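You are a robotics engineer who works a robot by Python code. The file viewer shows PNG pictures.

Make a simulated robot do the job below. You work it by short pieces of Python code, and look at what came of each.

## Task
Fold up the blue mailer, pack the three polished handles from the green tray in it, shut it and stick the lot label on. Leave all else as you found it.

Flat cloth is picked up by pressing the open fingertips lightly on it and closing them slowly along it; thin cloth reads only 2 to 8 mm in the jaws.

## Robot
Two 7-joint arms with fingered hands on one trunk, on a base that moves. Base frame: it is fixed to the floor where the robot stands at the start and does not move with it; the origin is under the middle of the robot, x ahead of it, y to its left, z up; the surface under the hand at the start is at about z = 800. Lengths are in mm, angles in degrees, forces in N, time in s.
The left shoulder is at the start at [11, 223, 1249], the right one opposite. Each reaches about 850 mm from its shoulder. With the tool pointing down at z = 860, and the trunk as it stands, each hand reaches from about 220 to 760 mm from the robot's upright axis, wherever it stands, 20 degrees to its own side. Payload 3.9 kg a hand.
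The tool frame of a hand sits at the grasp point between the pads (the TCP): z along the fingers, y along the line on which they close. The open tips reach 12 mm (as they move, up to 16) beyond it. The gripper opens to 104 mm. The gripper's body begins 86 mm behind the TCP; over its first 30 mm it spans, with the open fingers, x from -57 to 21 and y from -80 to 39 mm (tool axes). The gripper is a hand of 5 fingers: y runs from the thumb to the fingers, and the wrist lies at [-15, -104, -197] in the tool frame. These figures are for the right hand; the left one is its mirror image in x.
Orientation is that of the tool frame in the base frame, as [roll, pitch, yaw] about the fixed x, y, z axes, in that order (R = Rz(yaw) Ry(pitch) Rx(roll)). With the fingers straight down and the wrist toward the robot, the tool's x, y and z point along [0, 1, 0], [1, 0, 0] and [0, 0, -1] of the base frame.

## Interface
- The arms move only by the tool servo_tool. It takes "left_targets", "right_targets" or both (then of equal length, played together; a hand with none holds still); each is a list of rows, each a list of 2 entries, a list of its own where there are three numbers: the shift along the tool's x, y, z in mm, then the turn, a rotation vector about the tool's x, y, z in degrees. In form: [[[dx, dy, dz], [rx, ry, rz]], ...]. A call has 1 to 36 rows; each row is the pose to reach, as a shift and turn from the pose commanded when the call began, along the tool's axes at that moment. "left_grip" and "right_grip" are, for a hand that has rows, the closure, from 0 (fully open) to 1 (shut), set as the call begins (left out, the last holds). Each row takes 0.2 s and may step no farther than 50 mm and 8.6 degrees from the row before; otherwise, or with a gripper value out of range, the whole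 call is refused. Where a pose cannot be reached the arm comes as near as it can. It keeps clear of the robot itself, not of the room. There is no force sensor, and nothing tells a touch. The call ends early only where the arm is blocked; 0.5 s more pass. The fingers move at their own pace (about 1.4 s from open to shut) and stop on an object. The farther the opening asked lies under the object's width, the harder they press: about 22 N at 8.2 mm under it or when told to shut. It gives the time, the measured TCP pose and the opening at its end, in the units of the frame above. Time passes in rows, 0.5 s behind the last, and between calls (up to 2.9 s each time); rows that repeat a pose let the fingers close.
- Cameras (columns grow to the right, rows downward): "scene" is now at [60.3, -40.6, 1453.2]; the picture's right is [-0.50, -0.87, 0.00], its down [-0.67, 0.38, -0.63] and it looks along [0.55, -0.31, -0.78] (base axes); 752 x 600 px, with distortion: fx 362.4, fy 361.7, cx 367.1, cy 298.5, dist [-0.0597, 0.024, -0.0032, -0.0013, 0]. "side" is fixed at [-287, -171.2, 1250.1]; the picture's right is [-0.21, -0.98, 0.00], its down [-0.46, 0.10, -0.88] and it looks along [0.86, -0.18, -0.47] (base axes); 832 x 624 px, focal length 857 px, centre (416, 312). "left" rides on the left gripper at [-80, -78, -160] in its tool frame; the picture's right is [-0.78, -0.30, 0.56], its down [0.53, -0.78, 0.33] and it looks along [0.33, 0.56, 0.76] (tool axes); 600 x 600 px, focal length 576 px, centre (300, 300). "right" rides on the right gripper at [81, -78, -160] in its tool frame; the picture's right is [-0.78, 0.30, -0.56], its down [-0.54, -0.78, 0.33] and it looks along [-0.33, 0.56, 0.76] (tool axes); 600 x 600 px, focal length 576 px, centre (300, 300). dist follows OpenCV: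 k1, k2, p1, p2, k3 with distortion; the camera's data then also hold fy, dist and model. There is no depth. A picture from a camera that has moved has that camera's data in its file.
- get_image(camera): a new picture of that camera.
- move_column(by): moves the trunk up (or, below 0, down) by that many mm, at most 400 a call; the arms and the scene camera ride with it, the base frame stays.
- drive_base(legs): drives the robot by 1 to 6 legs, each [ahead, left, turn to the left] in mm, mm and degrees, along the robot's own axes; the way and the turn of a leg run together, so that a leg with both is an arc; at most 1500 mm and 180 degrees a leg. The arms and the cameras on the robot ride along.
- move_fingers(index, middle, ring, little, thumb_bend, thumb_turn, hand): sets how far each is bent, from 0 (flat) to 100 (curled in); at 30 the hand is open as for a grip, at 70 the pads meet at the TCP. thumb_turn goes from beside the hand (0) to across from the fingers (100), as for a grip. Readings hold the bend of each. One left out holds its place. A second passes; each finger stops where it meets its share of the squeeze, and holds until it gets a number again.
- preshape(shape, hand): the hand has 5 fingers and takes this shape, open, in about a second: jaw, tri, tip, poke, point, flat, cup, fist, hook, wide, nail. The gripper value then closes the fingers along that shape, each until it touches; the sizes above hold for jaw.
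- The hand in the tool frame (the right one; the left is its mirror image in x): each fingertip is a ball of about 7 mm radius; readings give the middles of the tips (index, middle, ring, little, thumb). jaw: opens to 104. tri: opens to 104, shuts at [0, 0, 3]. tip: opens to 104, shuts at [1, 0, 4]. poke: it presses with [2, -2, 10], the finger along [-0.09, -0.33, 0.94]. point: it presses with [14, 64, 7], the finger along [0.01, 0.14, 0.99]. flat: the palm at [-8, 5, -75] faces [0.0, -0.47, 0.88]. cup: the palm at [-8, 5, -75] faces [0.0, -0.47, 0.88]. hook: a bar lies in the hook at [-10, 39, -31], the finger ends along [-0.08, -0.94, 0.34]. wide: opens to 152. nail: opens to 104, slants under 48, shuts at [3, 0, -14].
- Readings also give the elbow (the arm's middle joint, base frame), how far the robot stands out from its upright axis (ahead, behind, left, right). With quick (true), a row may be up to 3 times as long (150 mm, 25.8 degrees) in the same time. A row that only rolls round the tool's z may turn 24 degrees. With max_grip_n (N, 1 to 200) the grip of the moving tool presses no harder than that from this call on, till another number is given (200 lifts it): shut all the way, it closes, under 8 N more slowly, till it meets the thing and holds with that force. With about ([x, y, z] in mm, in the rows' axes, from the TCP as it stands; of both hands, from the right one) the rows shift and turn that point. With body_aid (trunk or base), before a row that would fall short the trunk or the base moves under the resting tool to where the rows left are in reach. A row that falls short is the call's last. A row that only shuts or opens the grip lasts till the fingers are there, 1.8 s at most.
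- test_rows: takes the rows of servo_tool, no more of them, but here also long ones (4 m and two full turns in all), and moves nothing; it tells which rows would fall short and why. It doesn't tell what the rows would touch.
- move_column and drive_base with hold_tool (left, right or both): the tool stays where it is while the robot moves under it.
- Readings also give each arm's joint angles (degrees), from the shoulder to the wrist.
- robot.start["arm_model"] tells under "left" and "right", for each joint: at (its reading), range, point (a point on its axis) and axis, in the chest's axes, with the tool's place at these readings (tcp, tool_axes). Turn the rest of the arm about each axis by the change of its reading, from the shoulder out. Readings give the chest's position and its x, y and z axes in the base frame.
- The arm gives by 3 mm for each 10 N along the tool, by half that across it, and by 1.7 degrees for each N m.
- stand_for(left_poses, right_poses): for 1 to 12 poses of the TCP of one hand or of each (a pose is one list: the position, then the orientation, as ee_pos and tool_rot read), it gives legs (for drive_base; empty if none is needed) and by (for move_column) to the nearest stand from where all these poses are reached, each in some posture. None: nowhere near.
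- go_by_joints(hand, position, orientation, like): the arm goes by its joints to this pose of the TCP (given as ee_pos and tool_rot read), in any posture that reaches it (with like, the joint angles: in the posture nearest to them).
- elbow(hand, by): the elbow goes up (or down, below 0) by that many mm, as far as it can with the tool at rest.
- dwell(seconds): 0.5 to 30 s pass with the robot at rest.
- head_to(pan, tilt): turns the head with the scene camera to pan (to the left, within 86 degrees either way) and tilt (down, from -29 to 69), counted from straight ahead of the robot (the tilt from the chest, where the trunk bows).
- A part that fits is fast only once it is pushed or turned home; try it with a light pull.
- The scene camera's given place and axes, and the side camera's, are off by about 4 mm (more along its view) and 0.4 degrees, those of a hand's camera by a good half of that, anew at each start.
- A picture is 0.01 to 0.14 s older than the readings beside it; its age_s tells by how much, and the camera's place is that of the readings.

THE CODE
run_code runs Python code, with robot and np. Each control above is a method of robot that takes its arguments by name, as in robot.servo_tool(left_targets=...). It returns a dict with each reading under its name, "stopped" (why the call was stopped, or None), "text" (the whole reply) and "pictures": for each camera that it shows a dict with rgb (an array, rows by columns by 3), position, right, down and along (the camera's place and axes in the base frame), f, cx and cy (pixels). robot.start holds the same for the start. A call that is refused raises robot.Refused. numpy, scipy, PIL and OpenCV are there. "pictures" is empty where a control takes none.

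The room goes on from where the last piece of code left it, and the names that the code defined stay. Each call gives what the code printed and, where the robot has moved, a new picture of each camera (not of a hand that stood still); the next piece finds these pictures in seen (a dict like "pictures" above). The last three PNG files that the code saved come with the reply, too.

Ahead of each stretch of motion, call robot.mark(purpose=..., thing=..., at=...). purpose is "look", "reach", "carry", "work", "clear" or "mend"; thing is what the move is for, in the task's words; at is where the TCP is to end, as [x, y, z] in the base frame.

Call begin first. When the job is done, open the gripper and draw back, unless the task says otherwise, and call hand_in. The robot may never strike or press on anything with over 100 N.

Request:
begin()

```text
The code runs in /workdir/runs/start0.
clock: 0.0
left_ee_pos: [504.7, -7.0, 1019.1]
left_tool_rot: [-180.0, -0.1, 90.1]
left_finger_gap: 103.8
left_shape: jaw
left_bend: [30.0, 30.0, 30.0, 30.0, 30.0, 97.0]
left_fingertips: [[-5.9, 58.0, 2.9], [10.9, 59.5, 3.8], [27.2, 60.2, 0.2], [42.7, 56.7, -19.8], [0.7, -59.4, 2.0]]
left_joint angles: [83.8, 17.8, -87.8, 98.1, 47.5, -85.0, 81.5]
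left_elbow: [326.8, 304.3, 1212.6]
right_ee_pos: [350.8, -412.3, 1091.3]
right_tool_rot: [-180.0, -0.2, 90.0]
right_finger_gap: 103.5
right_shape: jaw
right_bend: [30.0, 30.0, 30.0, 30.0, 30.0, 97.0]
right_fingertips: [[6.8, 58.6, 3.3], [-11.0, 58.9, 3.8], [-28.5, 59.0, 0.3], [-42.4, 57.5, -18.9], [-0.3, -58.7, 2.2]]
right_joint angles: [12.8, 47.4, 28.5, 128.3, 57.0, -110.3, 12.5]
right_elbow: [73.1, -470.6, 1043.8]
trunk travel left (down, up): [-363.0, 29.0]
robot x, y, heading: [-0.2, 1.3, 0.2]
stands out: [580.0, 325.0, 358.0, 546.0]
chest position: [-27.8, -2.1, 1248.3]
chest axes: [[1.0, 0.0, -0.0048], [0.0, 1.0, 0.0016], [0.0048, -0.0016, 1.0]]
head pan, tilt: [-29.7, 50.6]
at 0 s; pictures: scene, right, left, side
```

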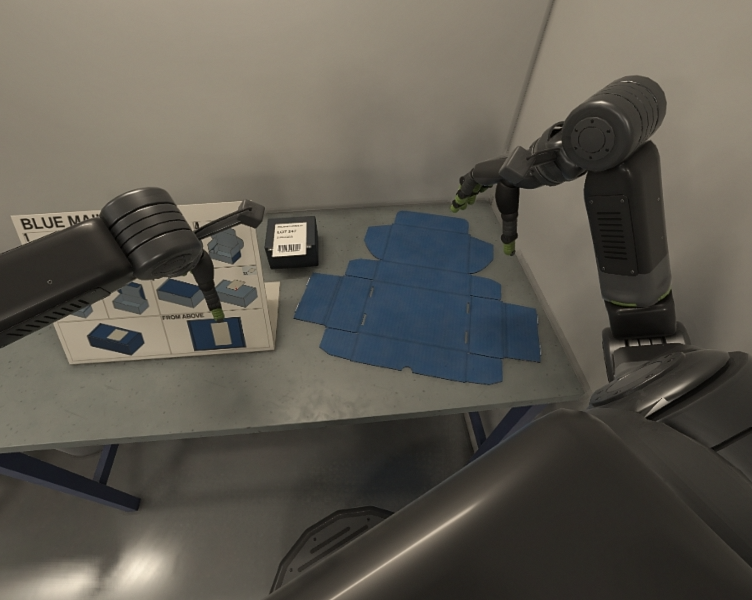

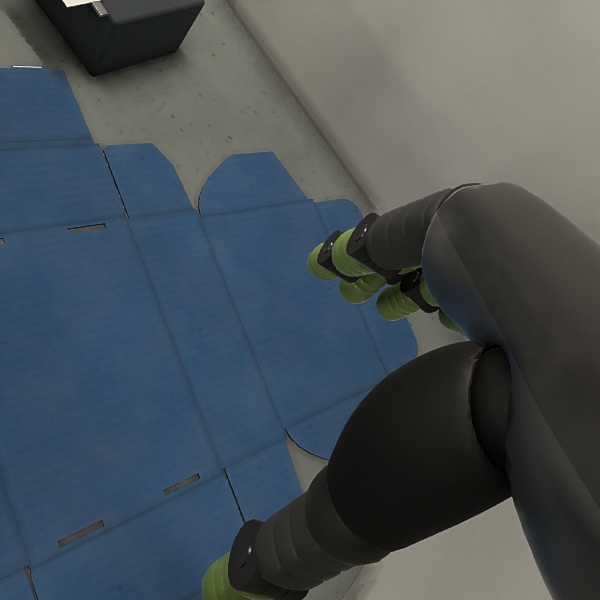

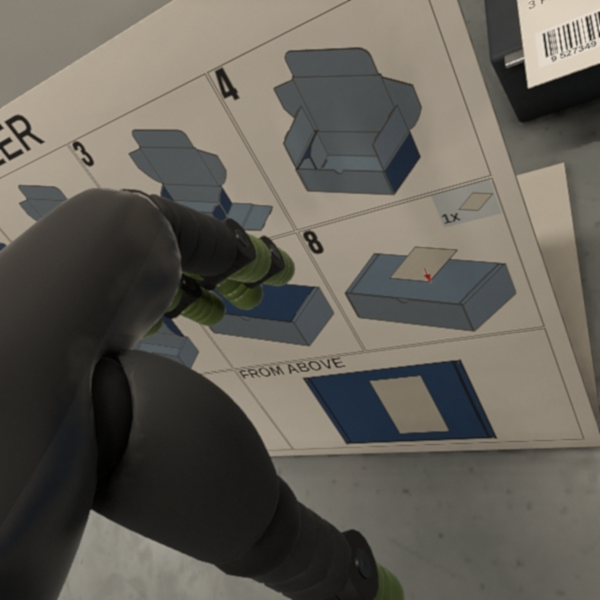

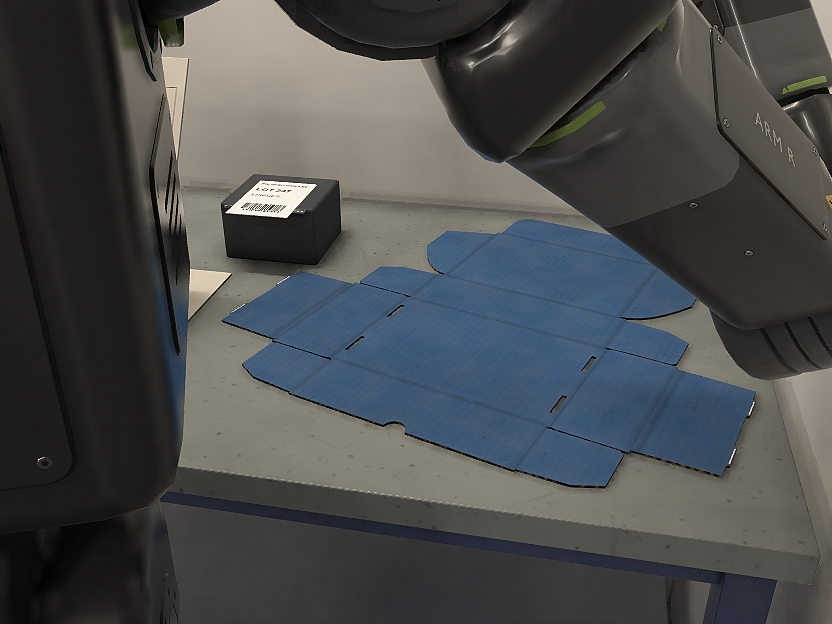

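```python
import numpy as np, cv2, json
from PIL import Image
s=robot.start
print([k for k in s.keys()])
print(s['arm_model'])
for k,p in s['pictures'].items():
    print(k,{kk:(vv if kk!='rgb' else vv.shape) for kk,vv in p.items()})
def save(p,name,box=None,scale=2):
    im=Image.fromarray(p['rgb'] if isinstance(p,dict) else p)
    if box: im=im.crop(box)
    im=im.resize((int(im.width*scale),int(im.height*scale)),Image.LANCZOS)
    im.save(name)
save(s['pictures']['scene'],'a.png',(280,190,560,400),4)
save(s['pictures']['scene'],'b.png',(0,180,330,380),4)
save(s['pictures']['side'],'c.png',(200,150,780,500),2.5)
```

```text
['stopped', 'text', 'clock', 'left_ee_pos', 'left_tool_rot', 'left_finger_gap', 'left_shape', 'left_bend', 'left_fingertips', 'left_joint angles', 'left_elbow', 'right_ee_pos', 'right_tool_rot', 'right_finger_gap', 'right_shape', 'right_bend', 'right_fingertips', 'right_joint angles', 'right_elbow', 'trunk travel left (down, up)', 'robot x, y, heading', 'stands out', 'chest position', 'chest axes', 'head pan, tilt', 'pictures', 'arm_model']
{'left': {'at': [83.83, 17.75, -87.75, 98.12, 47.5, -85.04, 81.51], 'range': [[-66.0, 170.0], [-23.0, 147.0], [-147.0, 147.0], [2.0, 144.0], [-164.0, 164.0], [-115.0, 115.0], [-172.0, 172.0]], 'point': [[38.9, 155.6, 0.4], [38.9, 225.1, 0.3], [131.9, 255.0, -9.8], [355.2, 305.9, -33.0], [391.3, 213.9, -32.8], [426.3, 11.3, -28.2], [459.6, 11.2, -72.0]], 'axis': [[0.0, -1.0, 0.0016], [0.1066, 0.0016, 0.9943], [-0.947, -0.3047, 0.102], [-0.0947, -0.0389, -0.9947], [-0.1702, 0.9852, -0.0224], [-0.7871, -0.1495, -0.5984], [-0.6054, 0.0013, 0.7959]], 'slides': [False, False, False, False, False, False, False], 'tcp': [531.6, -4.0, -225.0], 'tool_axes': [[-0.0008, 1.0, -0.0022], [1.0, 0.0008, 0.0045], [0.0045, -0.0022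, -1.0]]}, 'right': {'at': [12.83, 47.42, 28.46, 128.26, 56.98, -110.31, 12.46], 'range': [[-66.0, 170.0], [-23.0, 147.0], [-147.0, 147.0], [2.0, 144.0], [-164.0, 164.0], [-115.0, 115.0], [-172.0, 172.0]], 'point': [[38.9, -151.5, 0.9], [38.9, -221.0, 1.0], [53.7, -293.5, -63.7], [103.9, -469.0, -204.0], [166.0, -464.8, -127.2], [272.6, -422.9, 43.6], [305.9, -422.9, -0.2]], 'axis': [[0.0, -1.0, 0.0016], [-0.9748, -0.0004, -0.223], [0.1509, -0.7374, -0.6584], [-0.6089, -0.5941, 0.5257], [0.5181, 0.204, 0.8306], [0.1718, -0.9762, 0.1326], [0.6059, -0.0014, -0.7955]], 'slides': [False, False, False, False, False, False, False], 'tcp': [378.0, -408.2, -153.2], 'tool_axes': [[-0.0002, 1.0, -0.002], [1.0, 0.0002, 0.0052], [0.0052, -0.002, -1.0]]}}
scene {'position': array([  60.3,  -40.6, 1453.2]), 'right': array([-0.4955, -0.8686,  0.001 ]), 'down': array([-0.6746,  0.3841, -0.6304]), 'along': array([ 0.5472, -0.313 , -0.7763]), 'f': 362.4, 'cx': 367.1, 'cy': 298.5, 'fy': 361.7, 'dist': array([-0.0597,  0.024 , -0.0032, -0.0013,  0.    ]), 'model': 'radial', 'age_s': 0.093, 'rgb': (600, 752, 3)}
right {'position': array([ 271.9, -330.7, 1251.9]), 'right': array([ 0.2955, -0.7768,  0.5562]), 'down': array([-0.7776, -0.5338, -0.3323]), 'along': array([ 0.555 , -0.3343, -0.7617]), 'f': 576.2, 'cx': 300.0, 'cy': 300.0, 'age_s': 0.092, 'rgb': (600, 600, 3)}
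left {'position': array([ 426.3,  -88.1, 1178.8]), 'right': array([-0.295 , -0.7761, -0.5574]), 'down': array([-0.7777,  0.534 , -0.3318]), 'along': array([ 0.5552,  0.3356, -0.7611]), 'f': 576.2, 'cx': 300.0, 'cy': 300.0, 'age_s': 0.106, 'rgb': (600, 600, 3)}
side {'position': array([-287. , -171.2, 1250.1]), 'right': array([-0.2096, -0.9778,  0.    ]), 'down': array([-0.4614,  0.0989, -0.8817]), 'along': array([ 0.8621, -0.1848, -0.4718]), 'f': 857.2, 'cx': 416.0, 'cy': 312.0, 'age_s': 0.08, 'rgb': (624, 832, 3)}
at 0 s; pictures: a.png, b.png, c.png
```

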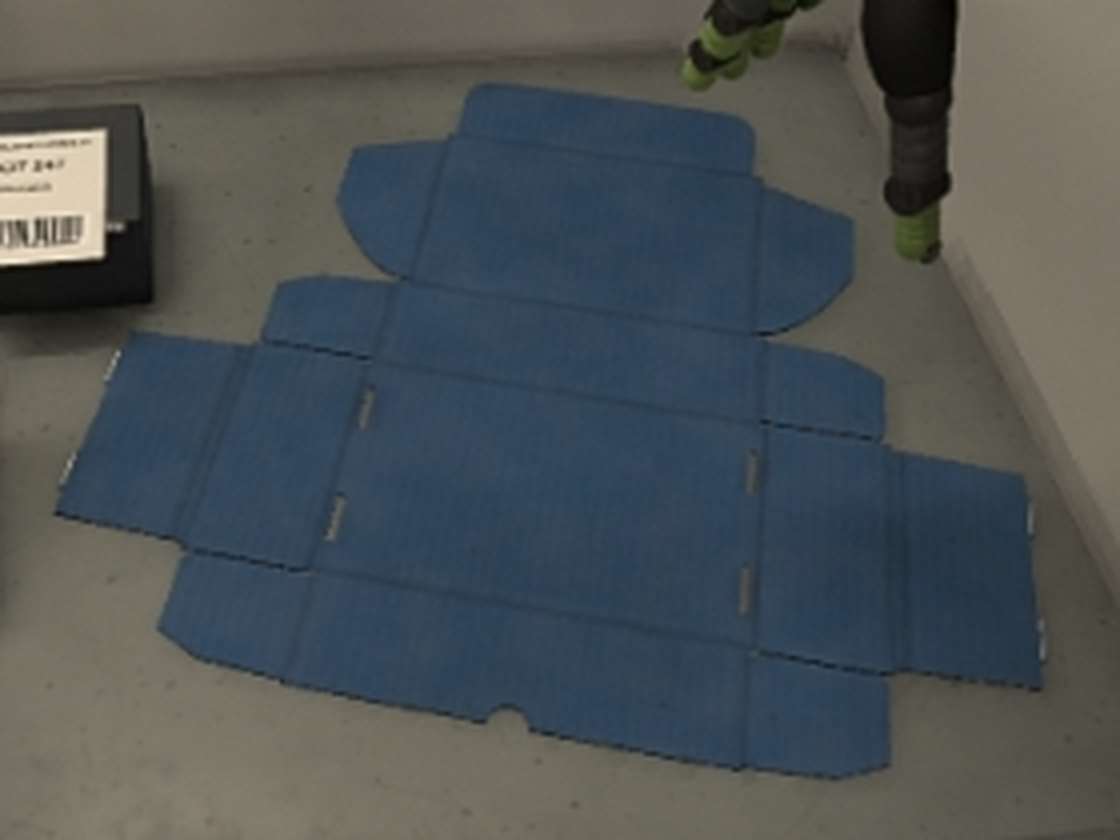

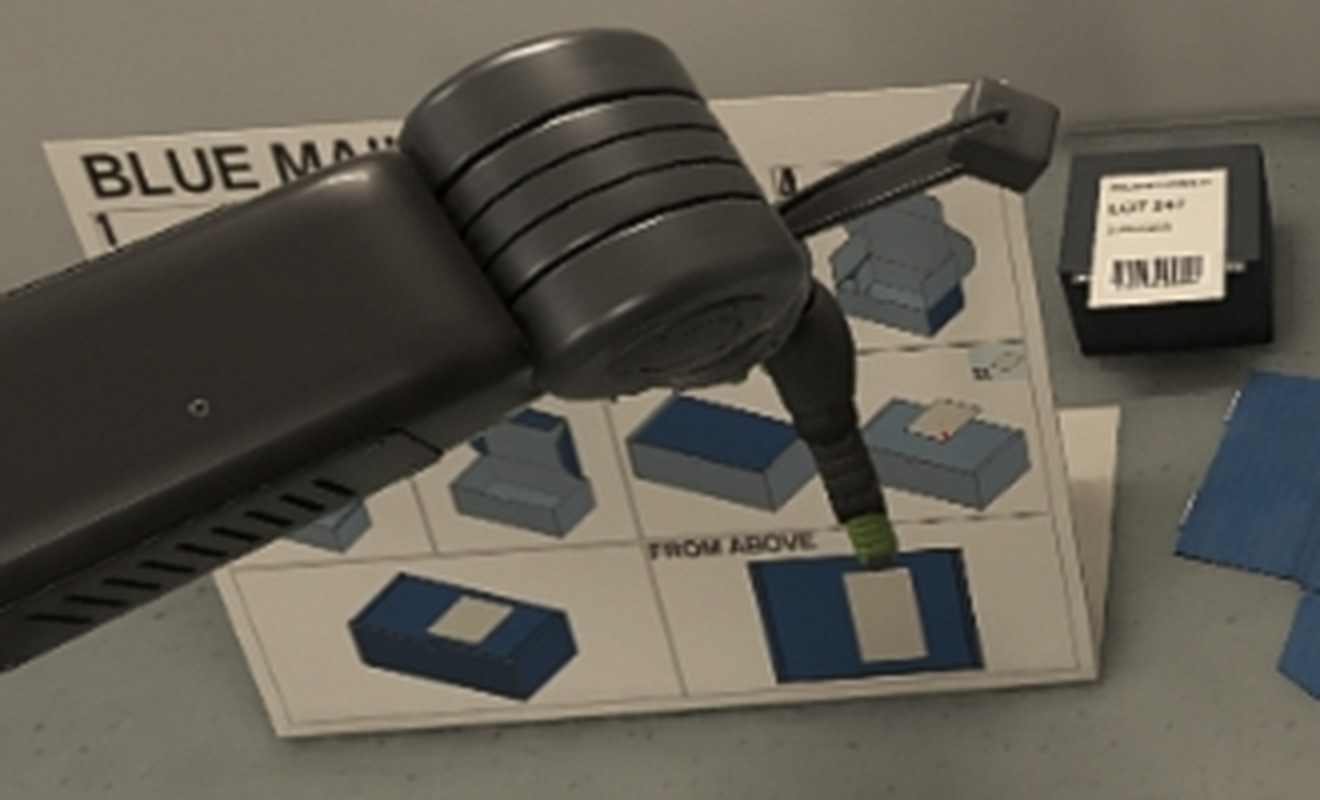

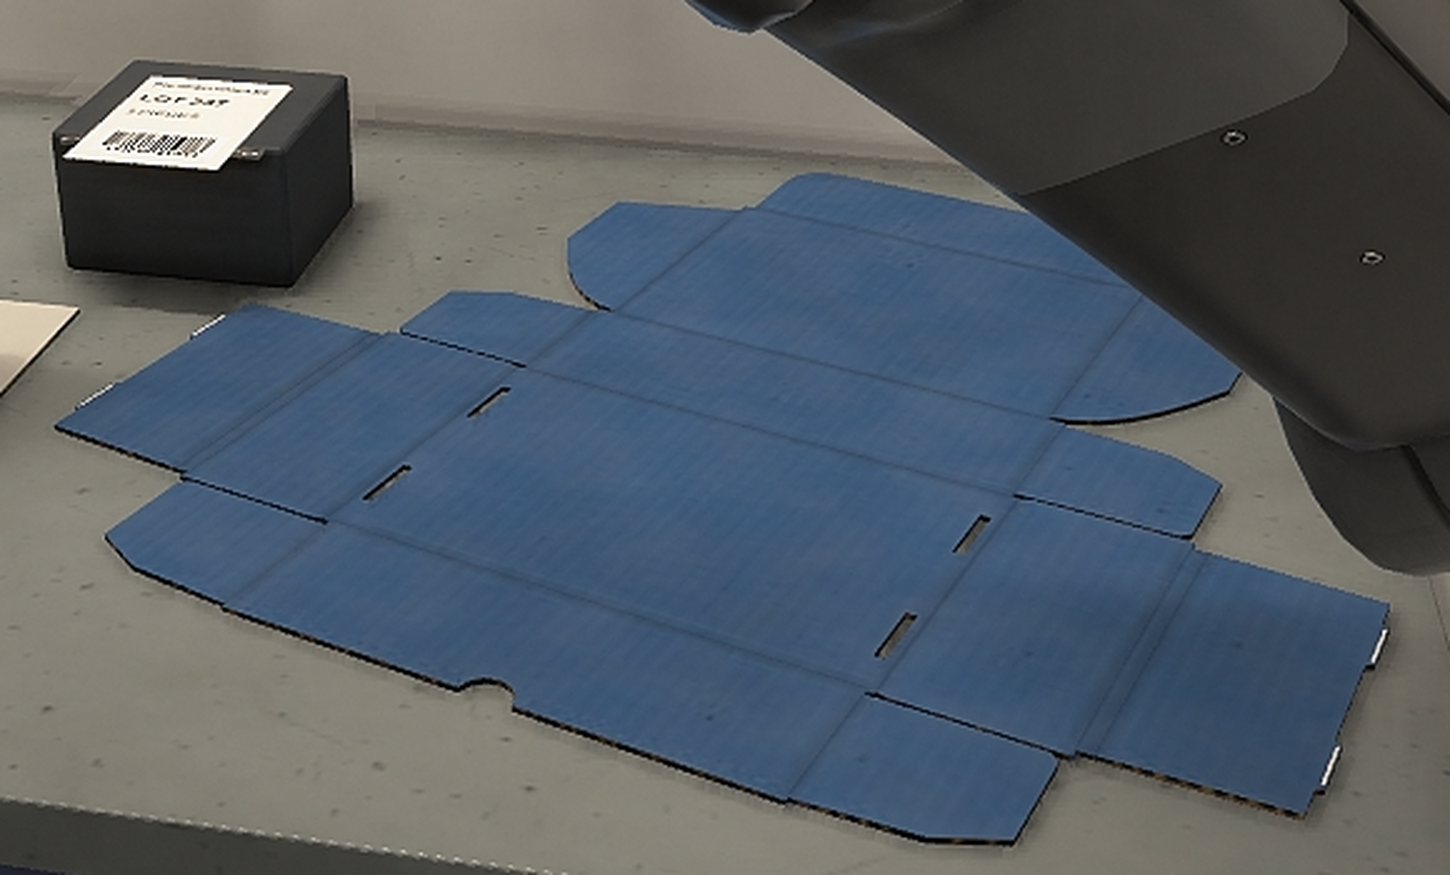

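```python
robot.mark(purpose="look", thing="green tray", at=[504.7,-7.0,1019.1])
r=robot.head_to(pan=35,tilt=45)
print(r['text'])
```

```text
clock: 1.8
left_ee_pos: [504.4, -6.7, 1018.9]
left_tool_rot: [-180.0, -0.1, 90.2]
left_finger_gap: 103.8
left_shape: jaw
left_bend: [30.0, 30.0, 30.0, 30.0, 30.0, 97.0]
left_fingertips: [[-5.9, 58.0, 2.9], [10.9, 59.5, 3.8], [27.2, 60.2, 0.2], [42.7, 56.7, -19.8], [0.7, -59.4, 2.0]]
left_joint angles: [83.8, 17.8, -87.8, 98.1, 47.5, -85.1, 81.5]
left_elbow: [326.8, 304.3, 1212.6]
right_ee_pos: [350.8, -412.3, 1091.2]
right_tool_rot: [-179.9, -0.2, 90.0]
right_finger_gap: 103.5
right_shape: jaw
right_bend: [30.0, 30.0, 30.0, 30.0, 30.0, 97.0]
right_fingertips: [[6.8, 58.6, 3.3], [-11.0, 58.9, 3.8], [-28.5, 59.0, 0.3], [-42.4, 57.5, -18.9], [-0.3, -58.7, 2.2]]
right_joint angles: [12.8, 47.4, 28.5, 128.2, 57.0, -110.3, 12.5]
right_elbow: [73.1, -470.6, 1043.8]
trunk travel left (down, up): [-363.0, 29.0]
robot x, y, heading: [-0.2, 1.3, 0.2]
stands out: [580.0, 325.0, 359.0, 546.0]
chest position: [-27.8, -2.1, 1248.3]
chest axes: [[1.0, 0.0, -0.0048], [0.0, 1.0, 0.0016], [0.0048, -0.0016, 1.0]]
head pan, tilt: [35.0, 45.0]
at 2 s; pictures: scene, side
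```

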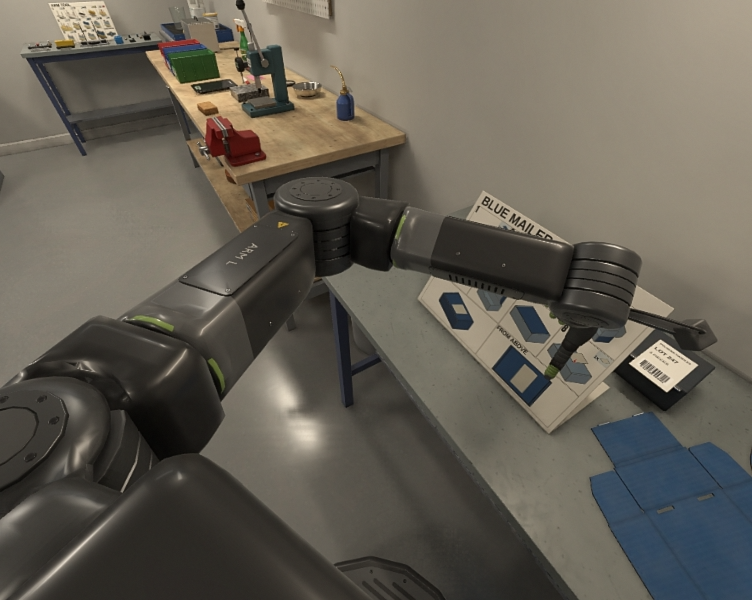

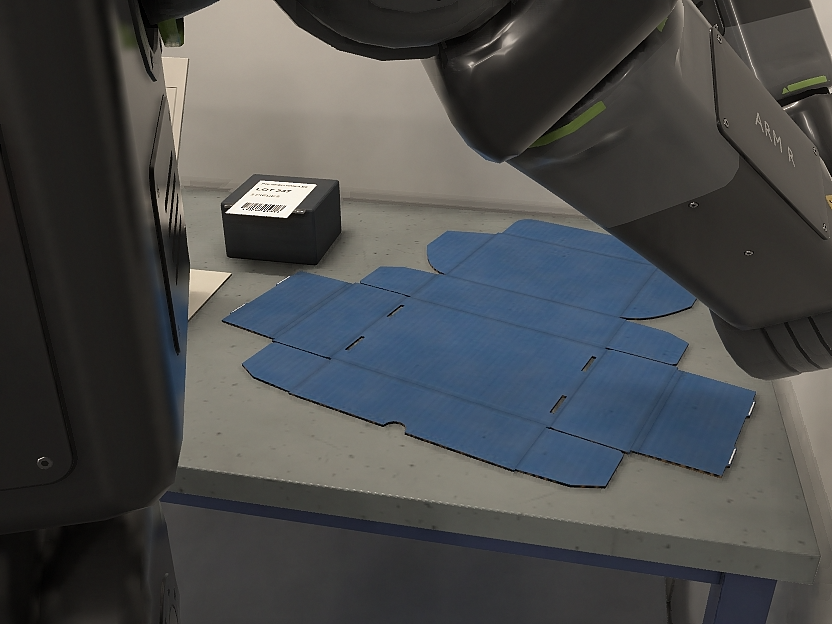

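```python
P0=dict(s['pictures']); P1=dict(seen)
def ray(p,u,v):
    if 'dist' in p:
        K=np.array([[p['f'],0,p['cx']],[0,p['fy'],p['cy']],[0,0,1]])
        x,y=cv2.undistortPointsIter(np.array([[[u,v]]],float),K,np.array(p['dist'],float),None,None,(3,50,1e-9))[0,0]
    else:
        x=(u-p['cx'])/p['f']; y=(v-p['cy'])/p['f']
    d=np.array(p['along'])+x*np.array(p['right'])+y*np.array(p['down'])
    return np.array(p['position'],float),d/np.linalg.norm(d)
def onz(p,u,v,z=800):
    o,d=ray(p,u,v); return o+d*(z-o[2])/d[2]
def proj(p,X):
    X=np.asarray(X,float); D=X-np.array(p['position'])
    z=D@np.array(p['along']); x=D@np.array(p['right'])/z; y=D@np.array(p['down'])/z
    if 'dist' in p:
        k1,k2,p1,p2,k3=p['dist']; r2=x*x+y*y; g=1+k1*r2+k2*r2**2+k3*r2**3
        x,y=x*g+2*p1*x*y+p2*(r2+2*x*x), y*g+p1*(r2+2*y*y)+2*p2*x*y
        return np.stack([p['f']*x+p['cx'],p['fy']*y+p['cy']],-1)
    return np.stack([p['f']*x+p['cx'],p['f']*y+p['cy']],-1)
def tri(*obs):
    A=np.zeros((3,3));b=np.zeros(3);rs=[]
    for p,u,v in obs:
        o,d=ray(p,u,v);M=np.eye(3)-np.outer(d,d);A+=M;b+=M@o;rs.append((o,M))
    X=np.linalg.solve(A,b)
    return X,[round(float(np.linalg.norm(M@(X-o))),1) for o,M in rs]
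def ortho(p,x0,x1,y0,y1,z=800,res=1.0,grid=50):
    xs=np.arange(x1,x0,-1/res); ys=np.arange(y1,y0,-1/res)
    Y,X=np.meshgrid(ys,xs)
    uv=proj(p,np.stack([X,Y,np.full_like(X,z)],-1)).astype(np.float32)
    im=cv2.remap(p['rgb'],uv[...,0],uv[...,1],cv2.INTER_CUBIC).copy()
    if grid:
        for x in range(int(np.ceil(x0/grid))*grid,int(x1),grid):
            r_=int((x1-x)*res); cv2.line(im,(0,r_),(12,r_),(255,255,0),1); cv2.putText(im,str(x),(14,r_+4),0,0.4,(255,255,0),1)
            for y in range(int(np.ceil(y0/grid))*grid,int(y1),grid):
                cv2.drawMarker(im,(int((y1-y)*res),r_),(255,255,0),0,5,1)
        for y in range(int(np.ceil(y0/grid))*grid,int(y1),grid):
            c=int((y1-y)*res); cv2.putText(im,str(y),(c-12,12),0,0.4,(255,255,0),1)
    return im
save(P1['scene'],'a.png',(0,0,420,240),3.5)
Image.fromarray(ortho(P0['scene'],100,800,-750,100,803,1.5)).save('b.png')
Image.fromarray(ortho(P0['side'],100,800,-750,100,803,1.5)).save('c.png')
```

```text
at 2 s; pictures: a.png, b.png, c.png
```

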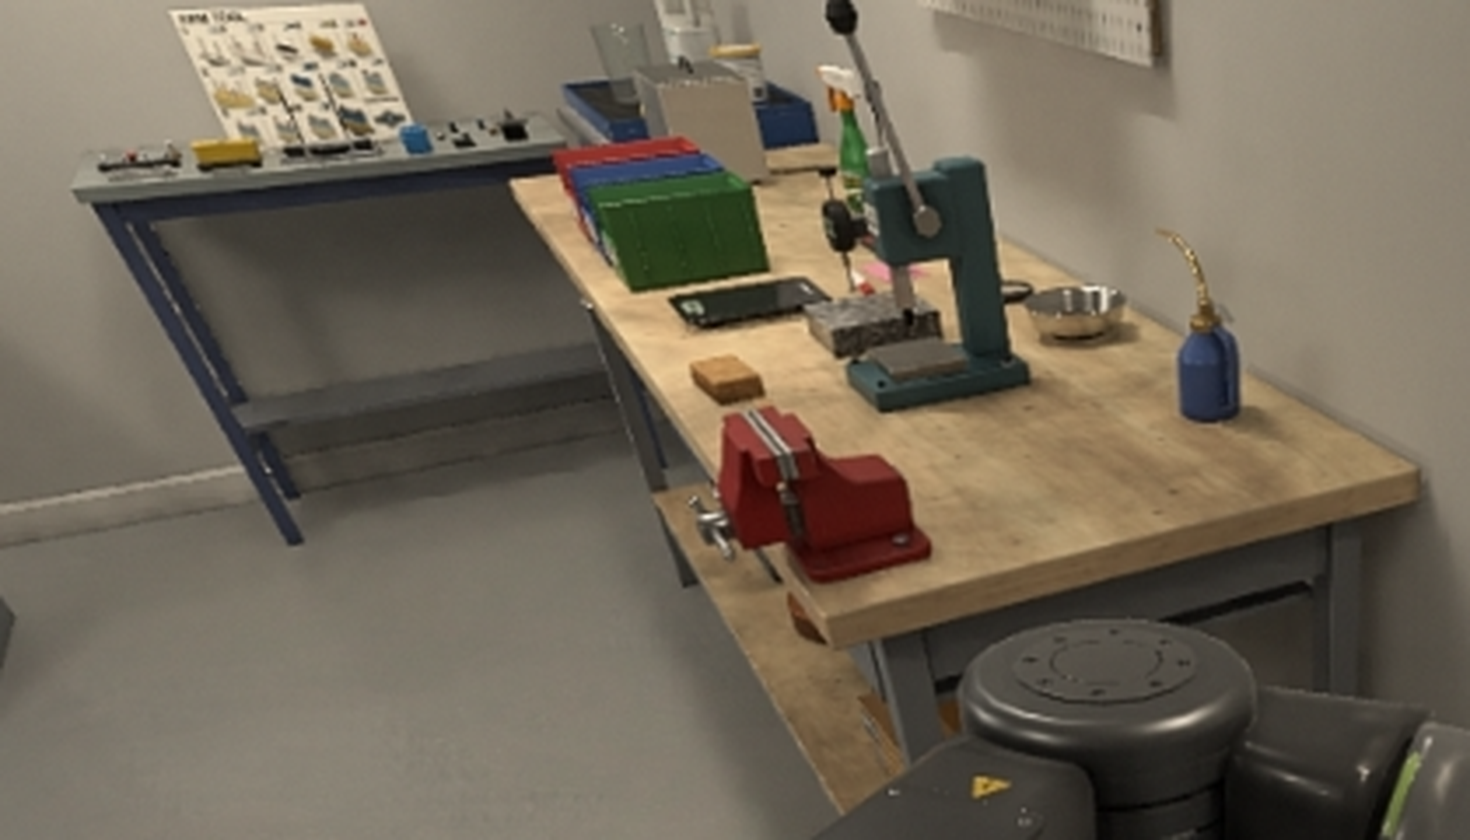

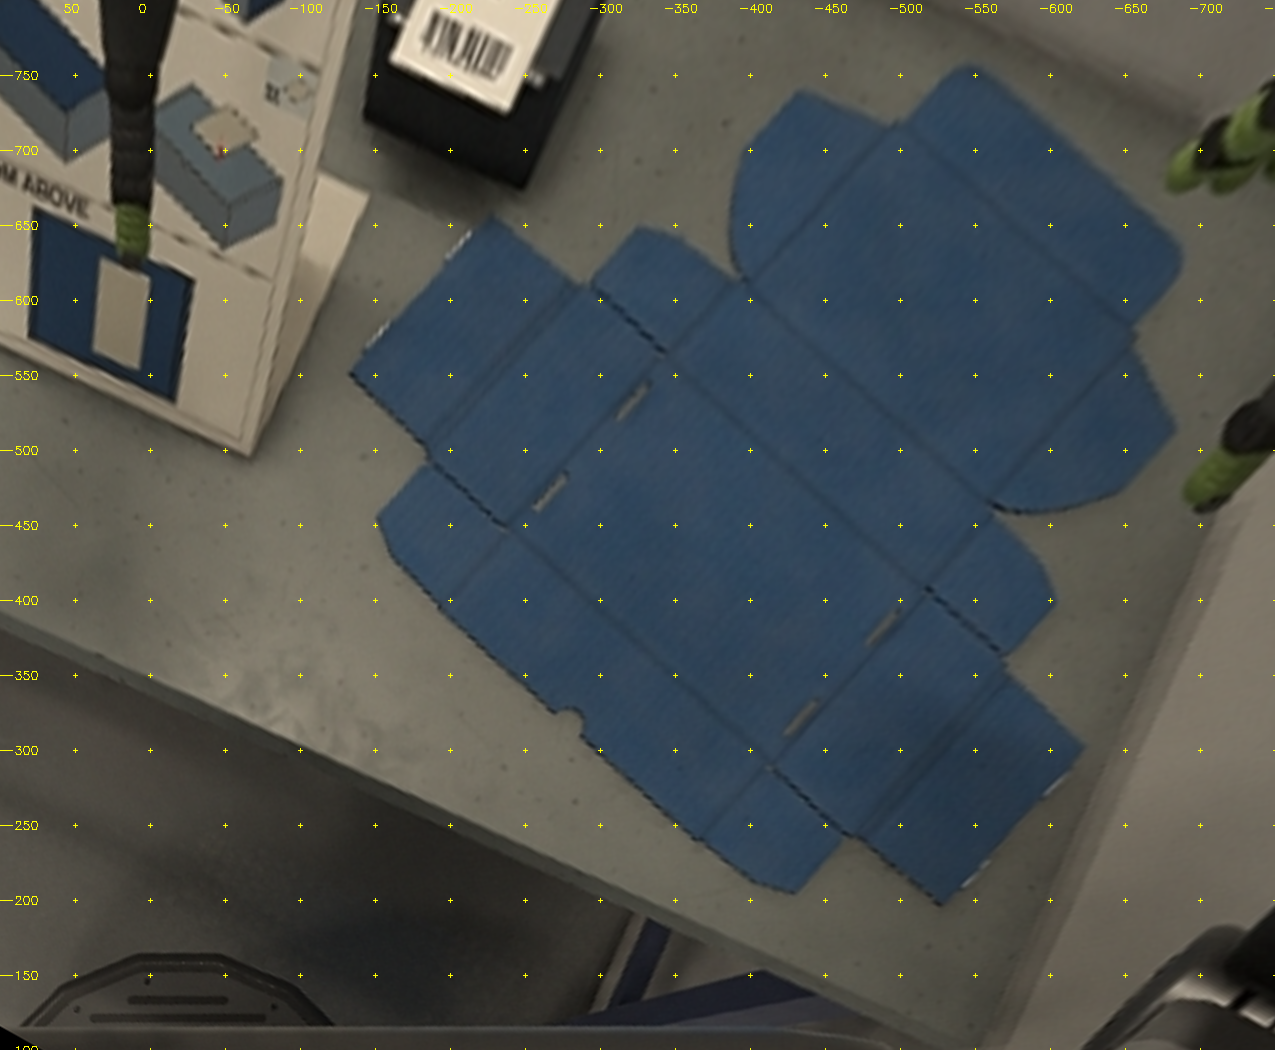

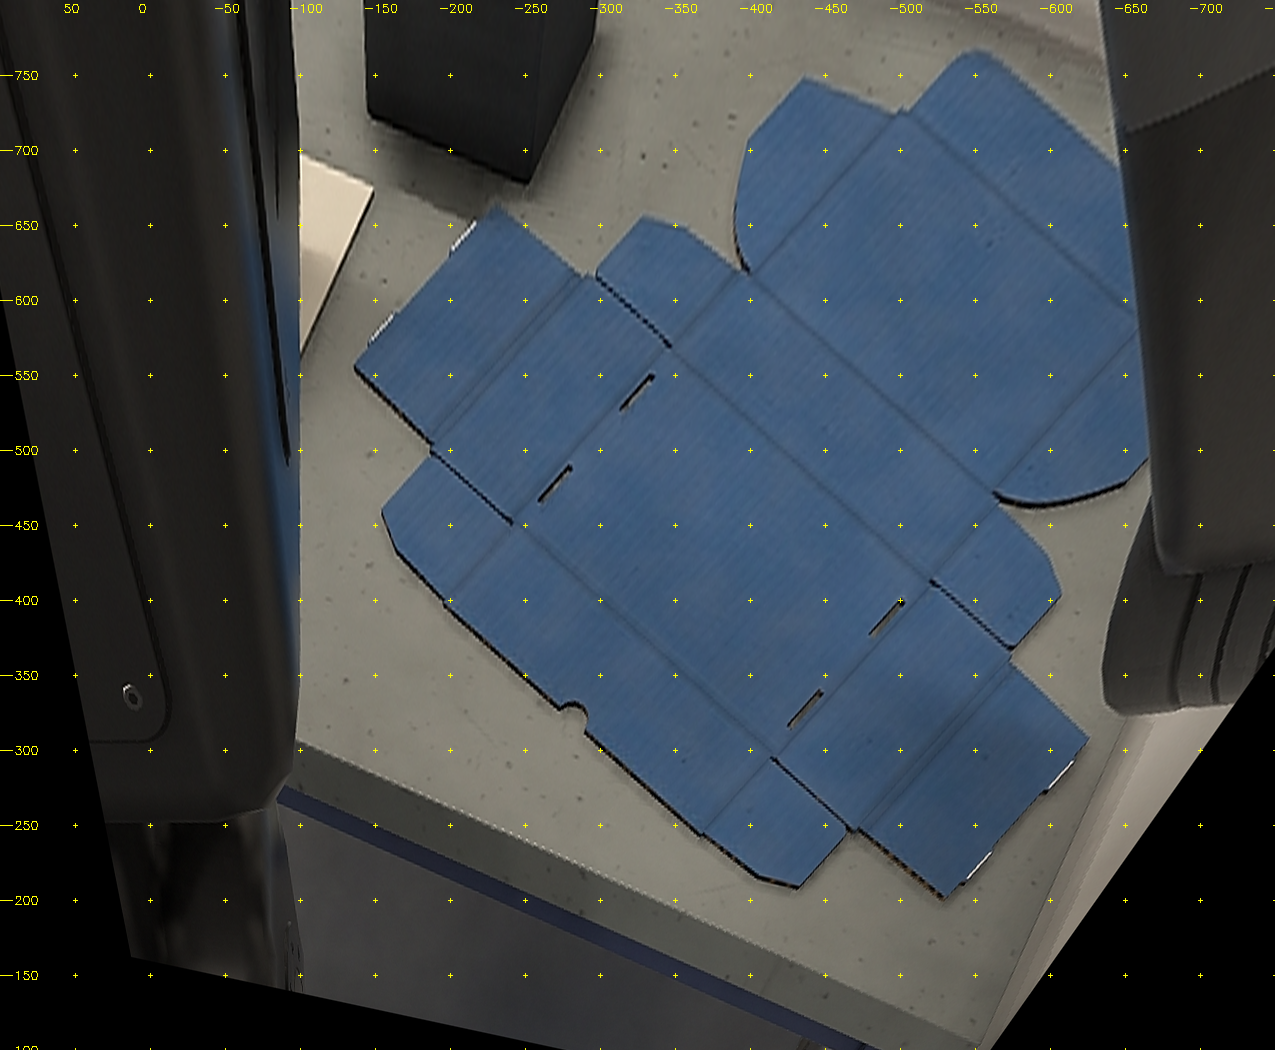

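```python
r=robot.head_to(pan=85,tilt=28)
P2=r['pictures']
save(P2['scene'],'a.png',None,2)
```

```text
Traceback (most recent call last):
  File "code4", line 4, in <module>
    save(P2['scene'],'a.png',None,2)
         ~~^^^^^^^^^
KeyError: 'scene'
at 3 s; pictures: scene, side
```

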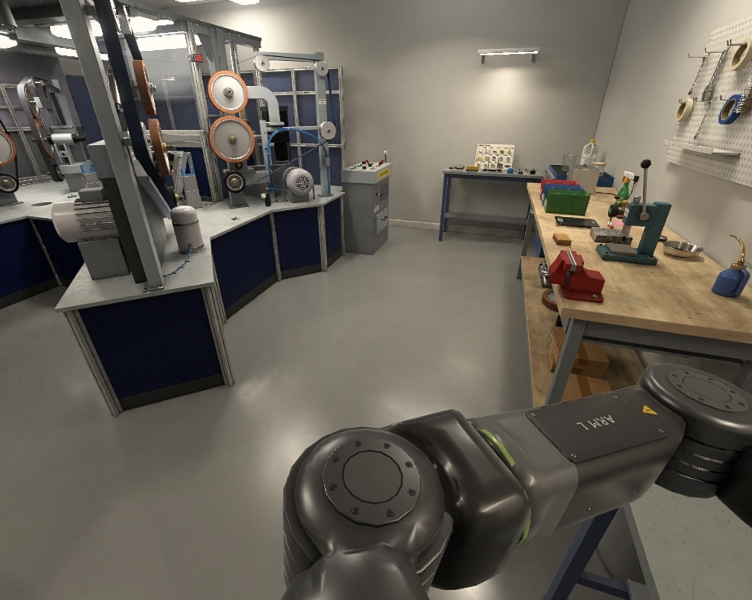

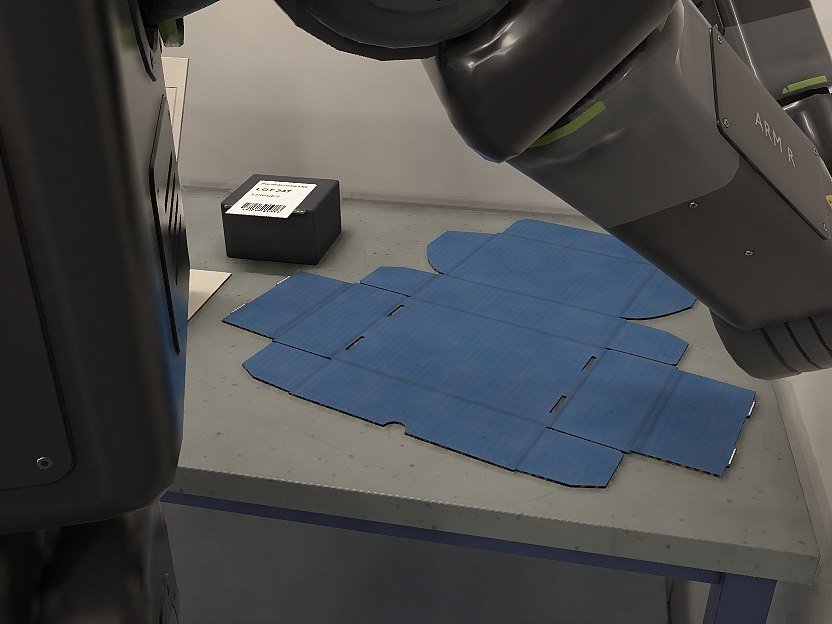

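```python
P2=dict(seen)
save(P2['scene'],'a.png',(0,100,400,340),3.5)
save(P2['scene'],'b.png',(420,120,752,330),4.2)
save(P1['scene'],'c.png',(300,170,752,450),3)
```

```text
at 3 s; pictures: a.png, b.png, c.png
```

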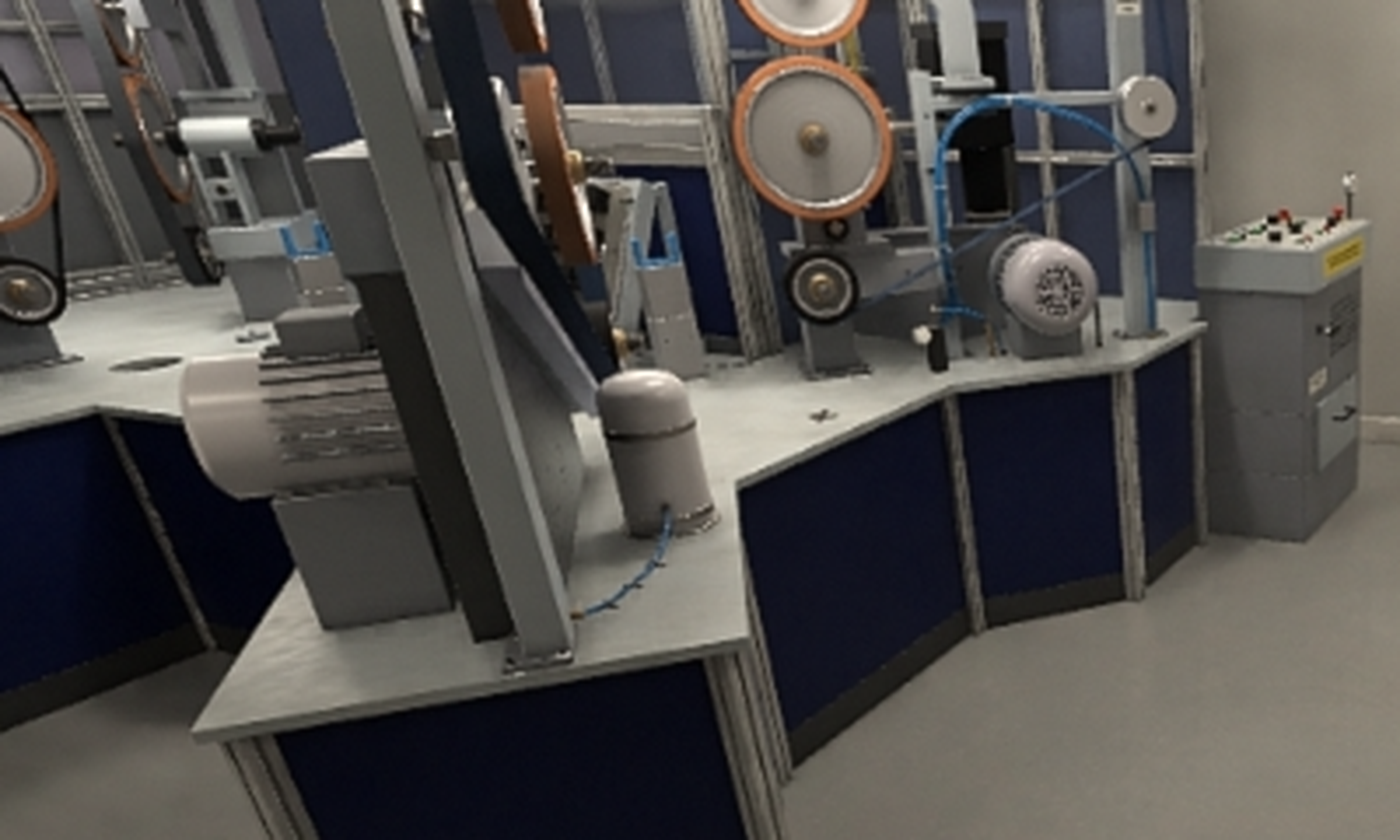

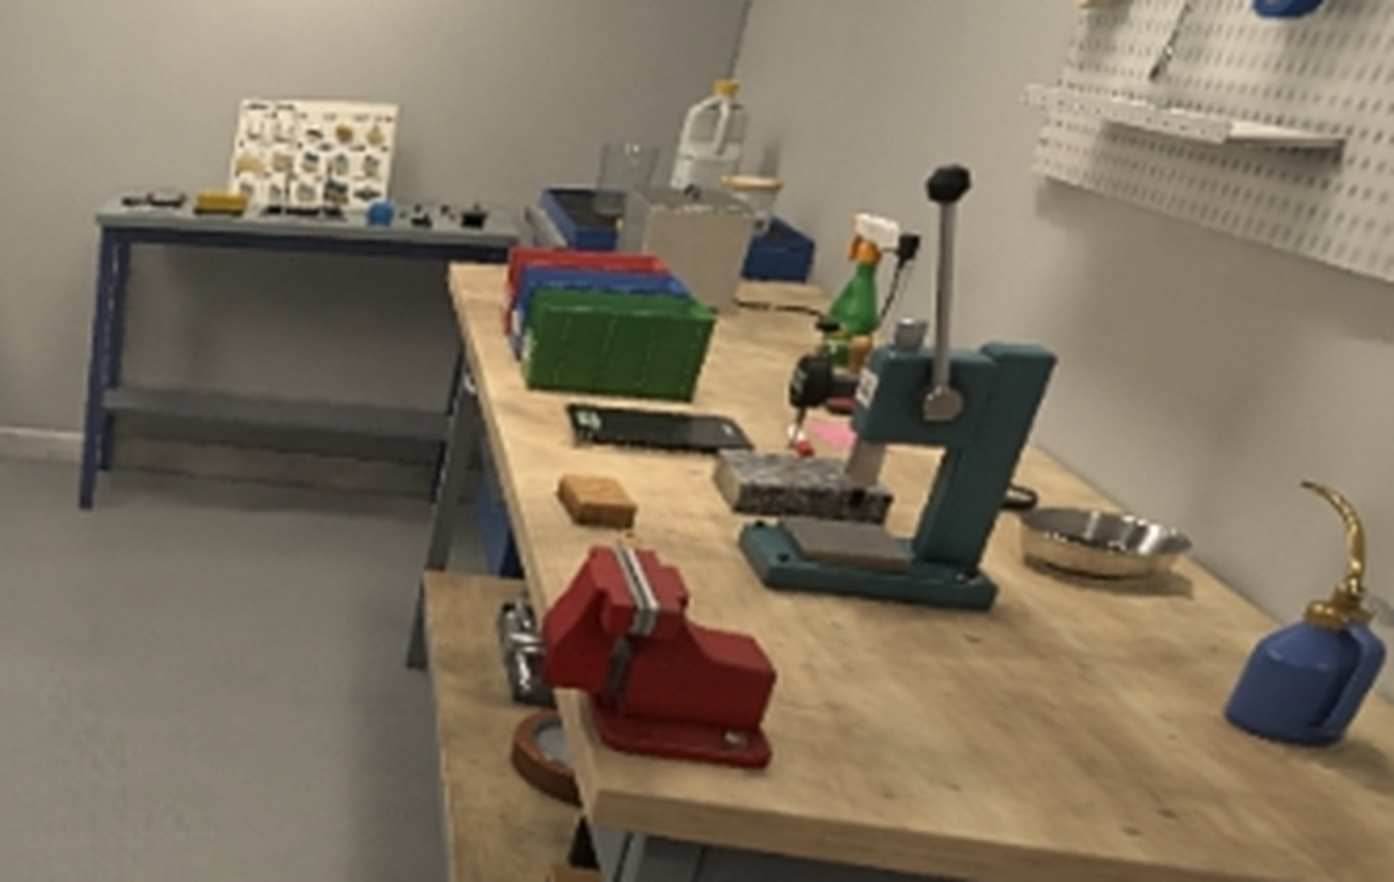

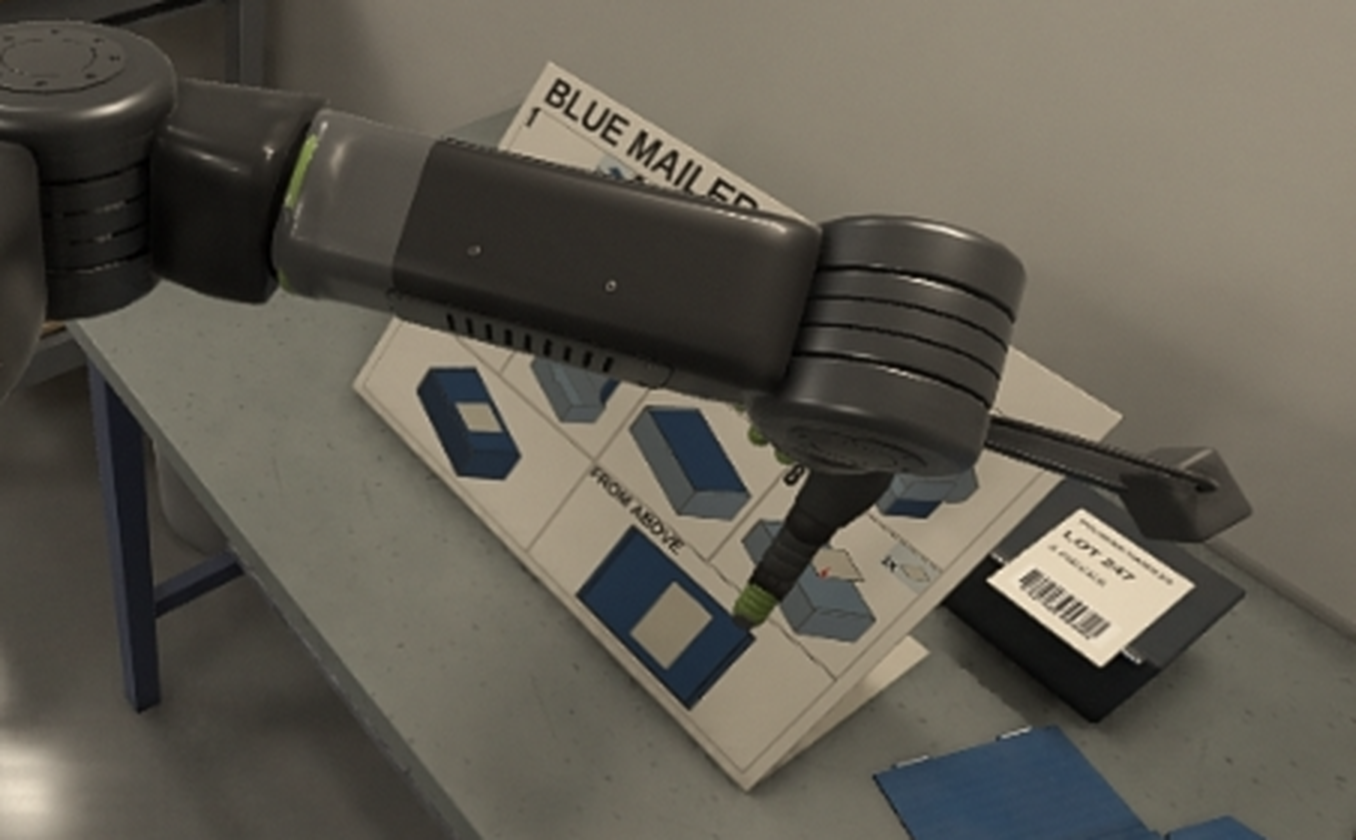

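```python
from scipy.spatial.transform import Rotation as Rot
# blank frame: u right, v ahead
class Fr:
    def __init__(s,o,hd):
        s.o=np.array(o,float); s.hd=hd; a=np.radians(hd)
        s.v=np.array([np.cos(a),np.sin(a),0]); s.u=np.array([np.sin(a),-np.cos(a),0]); s.w=np.array([0,0,1.])
        s.R=np.stack([s.u,s.v,s.w],1)
    def W(s,p): return s.o+np.asarray(p,float)@s.R.T
    def L(s,X): return (np.asarray(X,float)-s.o)@s.R
def orthoF(p,F,u0,u1,v0,v1,w=3,res=2.0,grid=20,lab=1):
    us=np.arange(u0,u1,1/res); vs=np.arange(v1,v0,-1/res)
    U,V=np.meshgrid(us,vs)
    uv=proj(p,F.W(np.stack([U,V,np.full_like(U,w)],-1))).astype(np.float32)
    im=cv2.remap(p['rgb'],uv[...,0],uv[...,1],cv2.INTER_CUBIC).copy()
    if grid:
        for v in range(int(np.ceil(v0/grid))*grid,int(v1),grid):
            r_=int(round((v1-v)*res)); cv2.putText(im,str(v),(2,r_+4),0,0.4,(255,255,0),1)
            for u in range(int(np.ceil(u0/grid))*grid,int(u1),grid):
                cv2.drawMarker(im,(int(round((u-u0)*res)),r_),(255,255,0),0,3,1)
        for u in range(int(np.ceil(u0/grid))*grid,int(u1),grid):
            c=int((u-u0)*res); cv2.putText(im,str(u),(c-12,12),0,0.35,(255,255,0),1)
    return im
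B=Fr([430,-381,800],-42)
def enh(im,g=1.6): return np.clip(im.astype(float)*g,0,255).astype(np.uint8)
Image.fromarray(enh(orthoF(P0['side'],B,-290,290,-170,380,3,2.3),1.4)).save('a.png')
Image.fromarray(enh(orthoF(P0['right'],B,-290,290,-170,380,3,2.3),1.7)).save('b.png')
Image.fromarray(enh(orthoF(P0['scene'],B,-290,290,-170,380,3,2.3),1.7)).save('c.png')
```

```text
at 3 s; pictures: a.png, b.png, c.png
```

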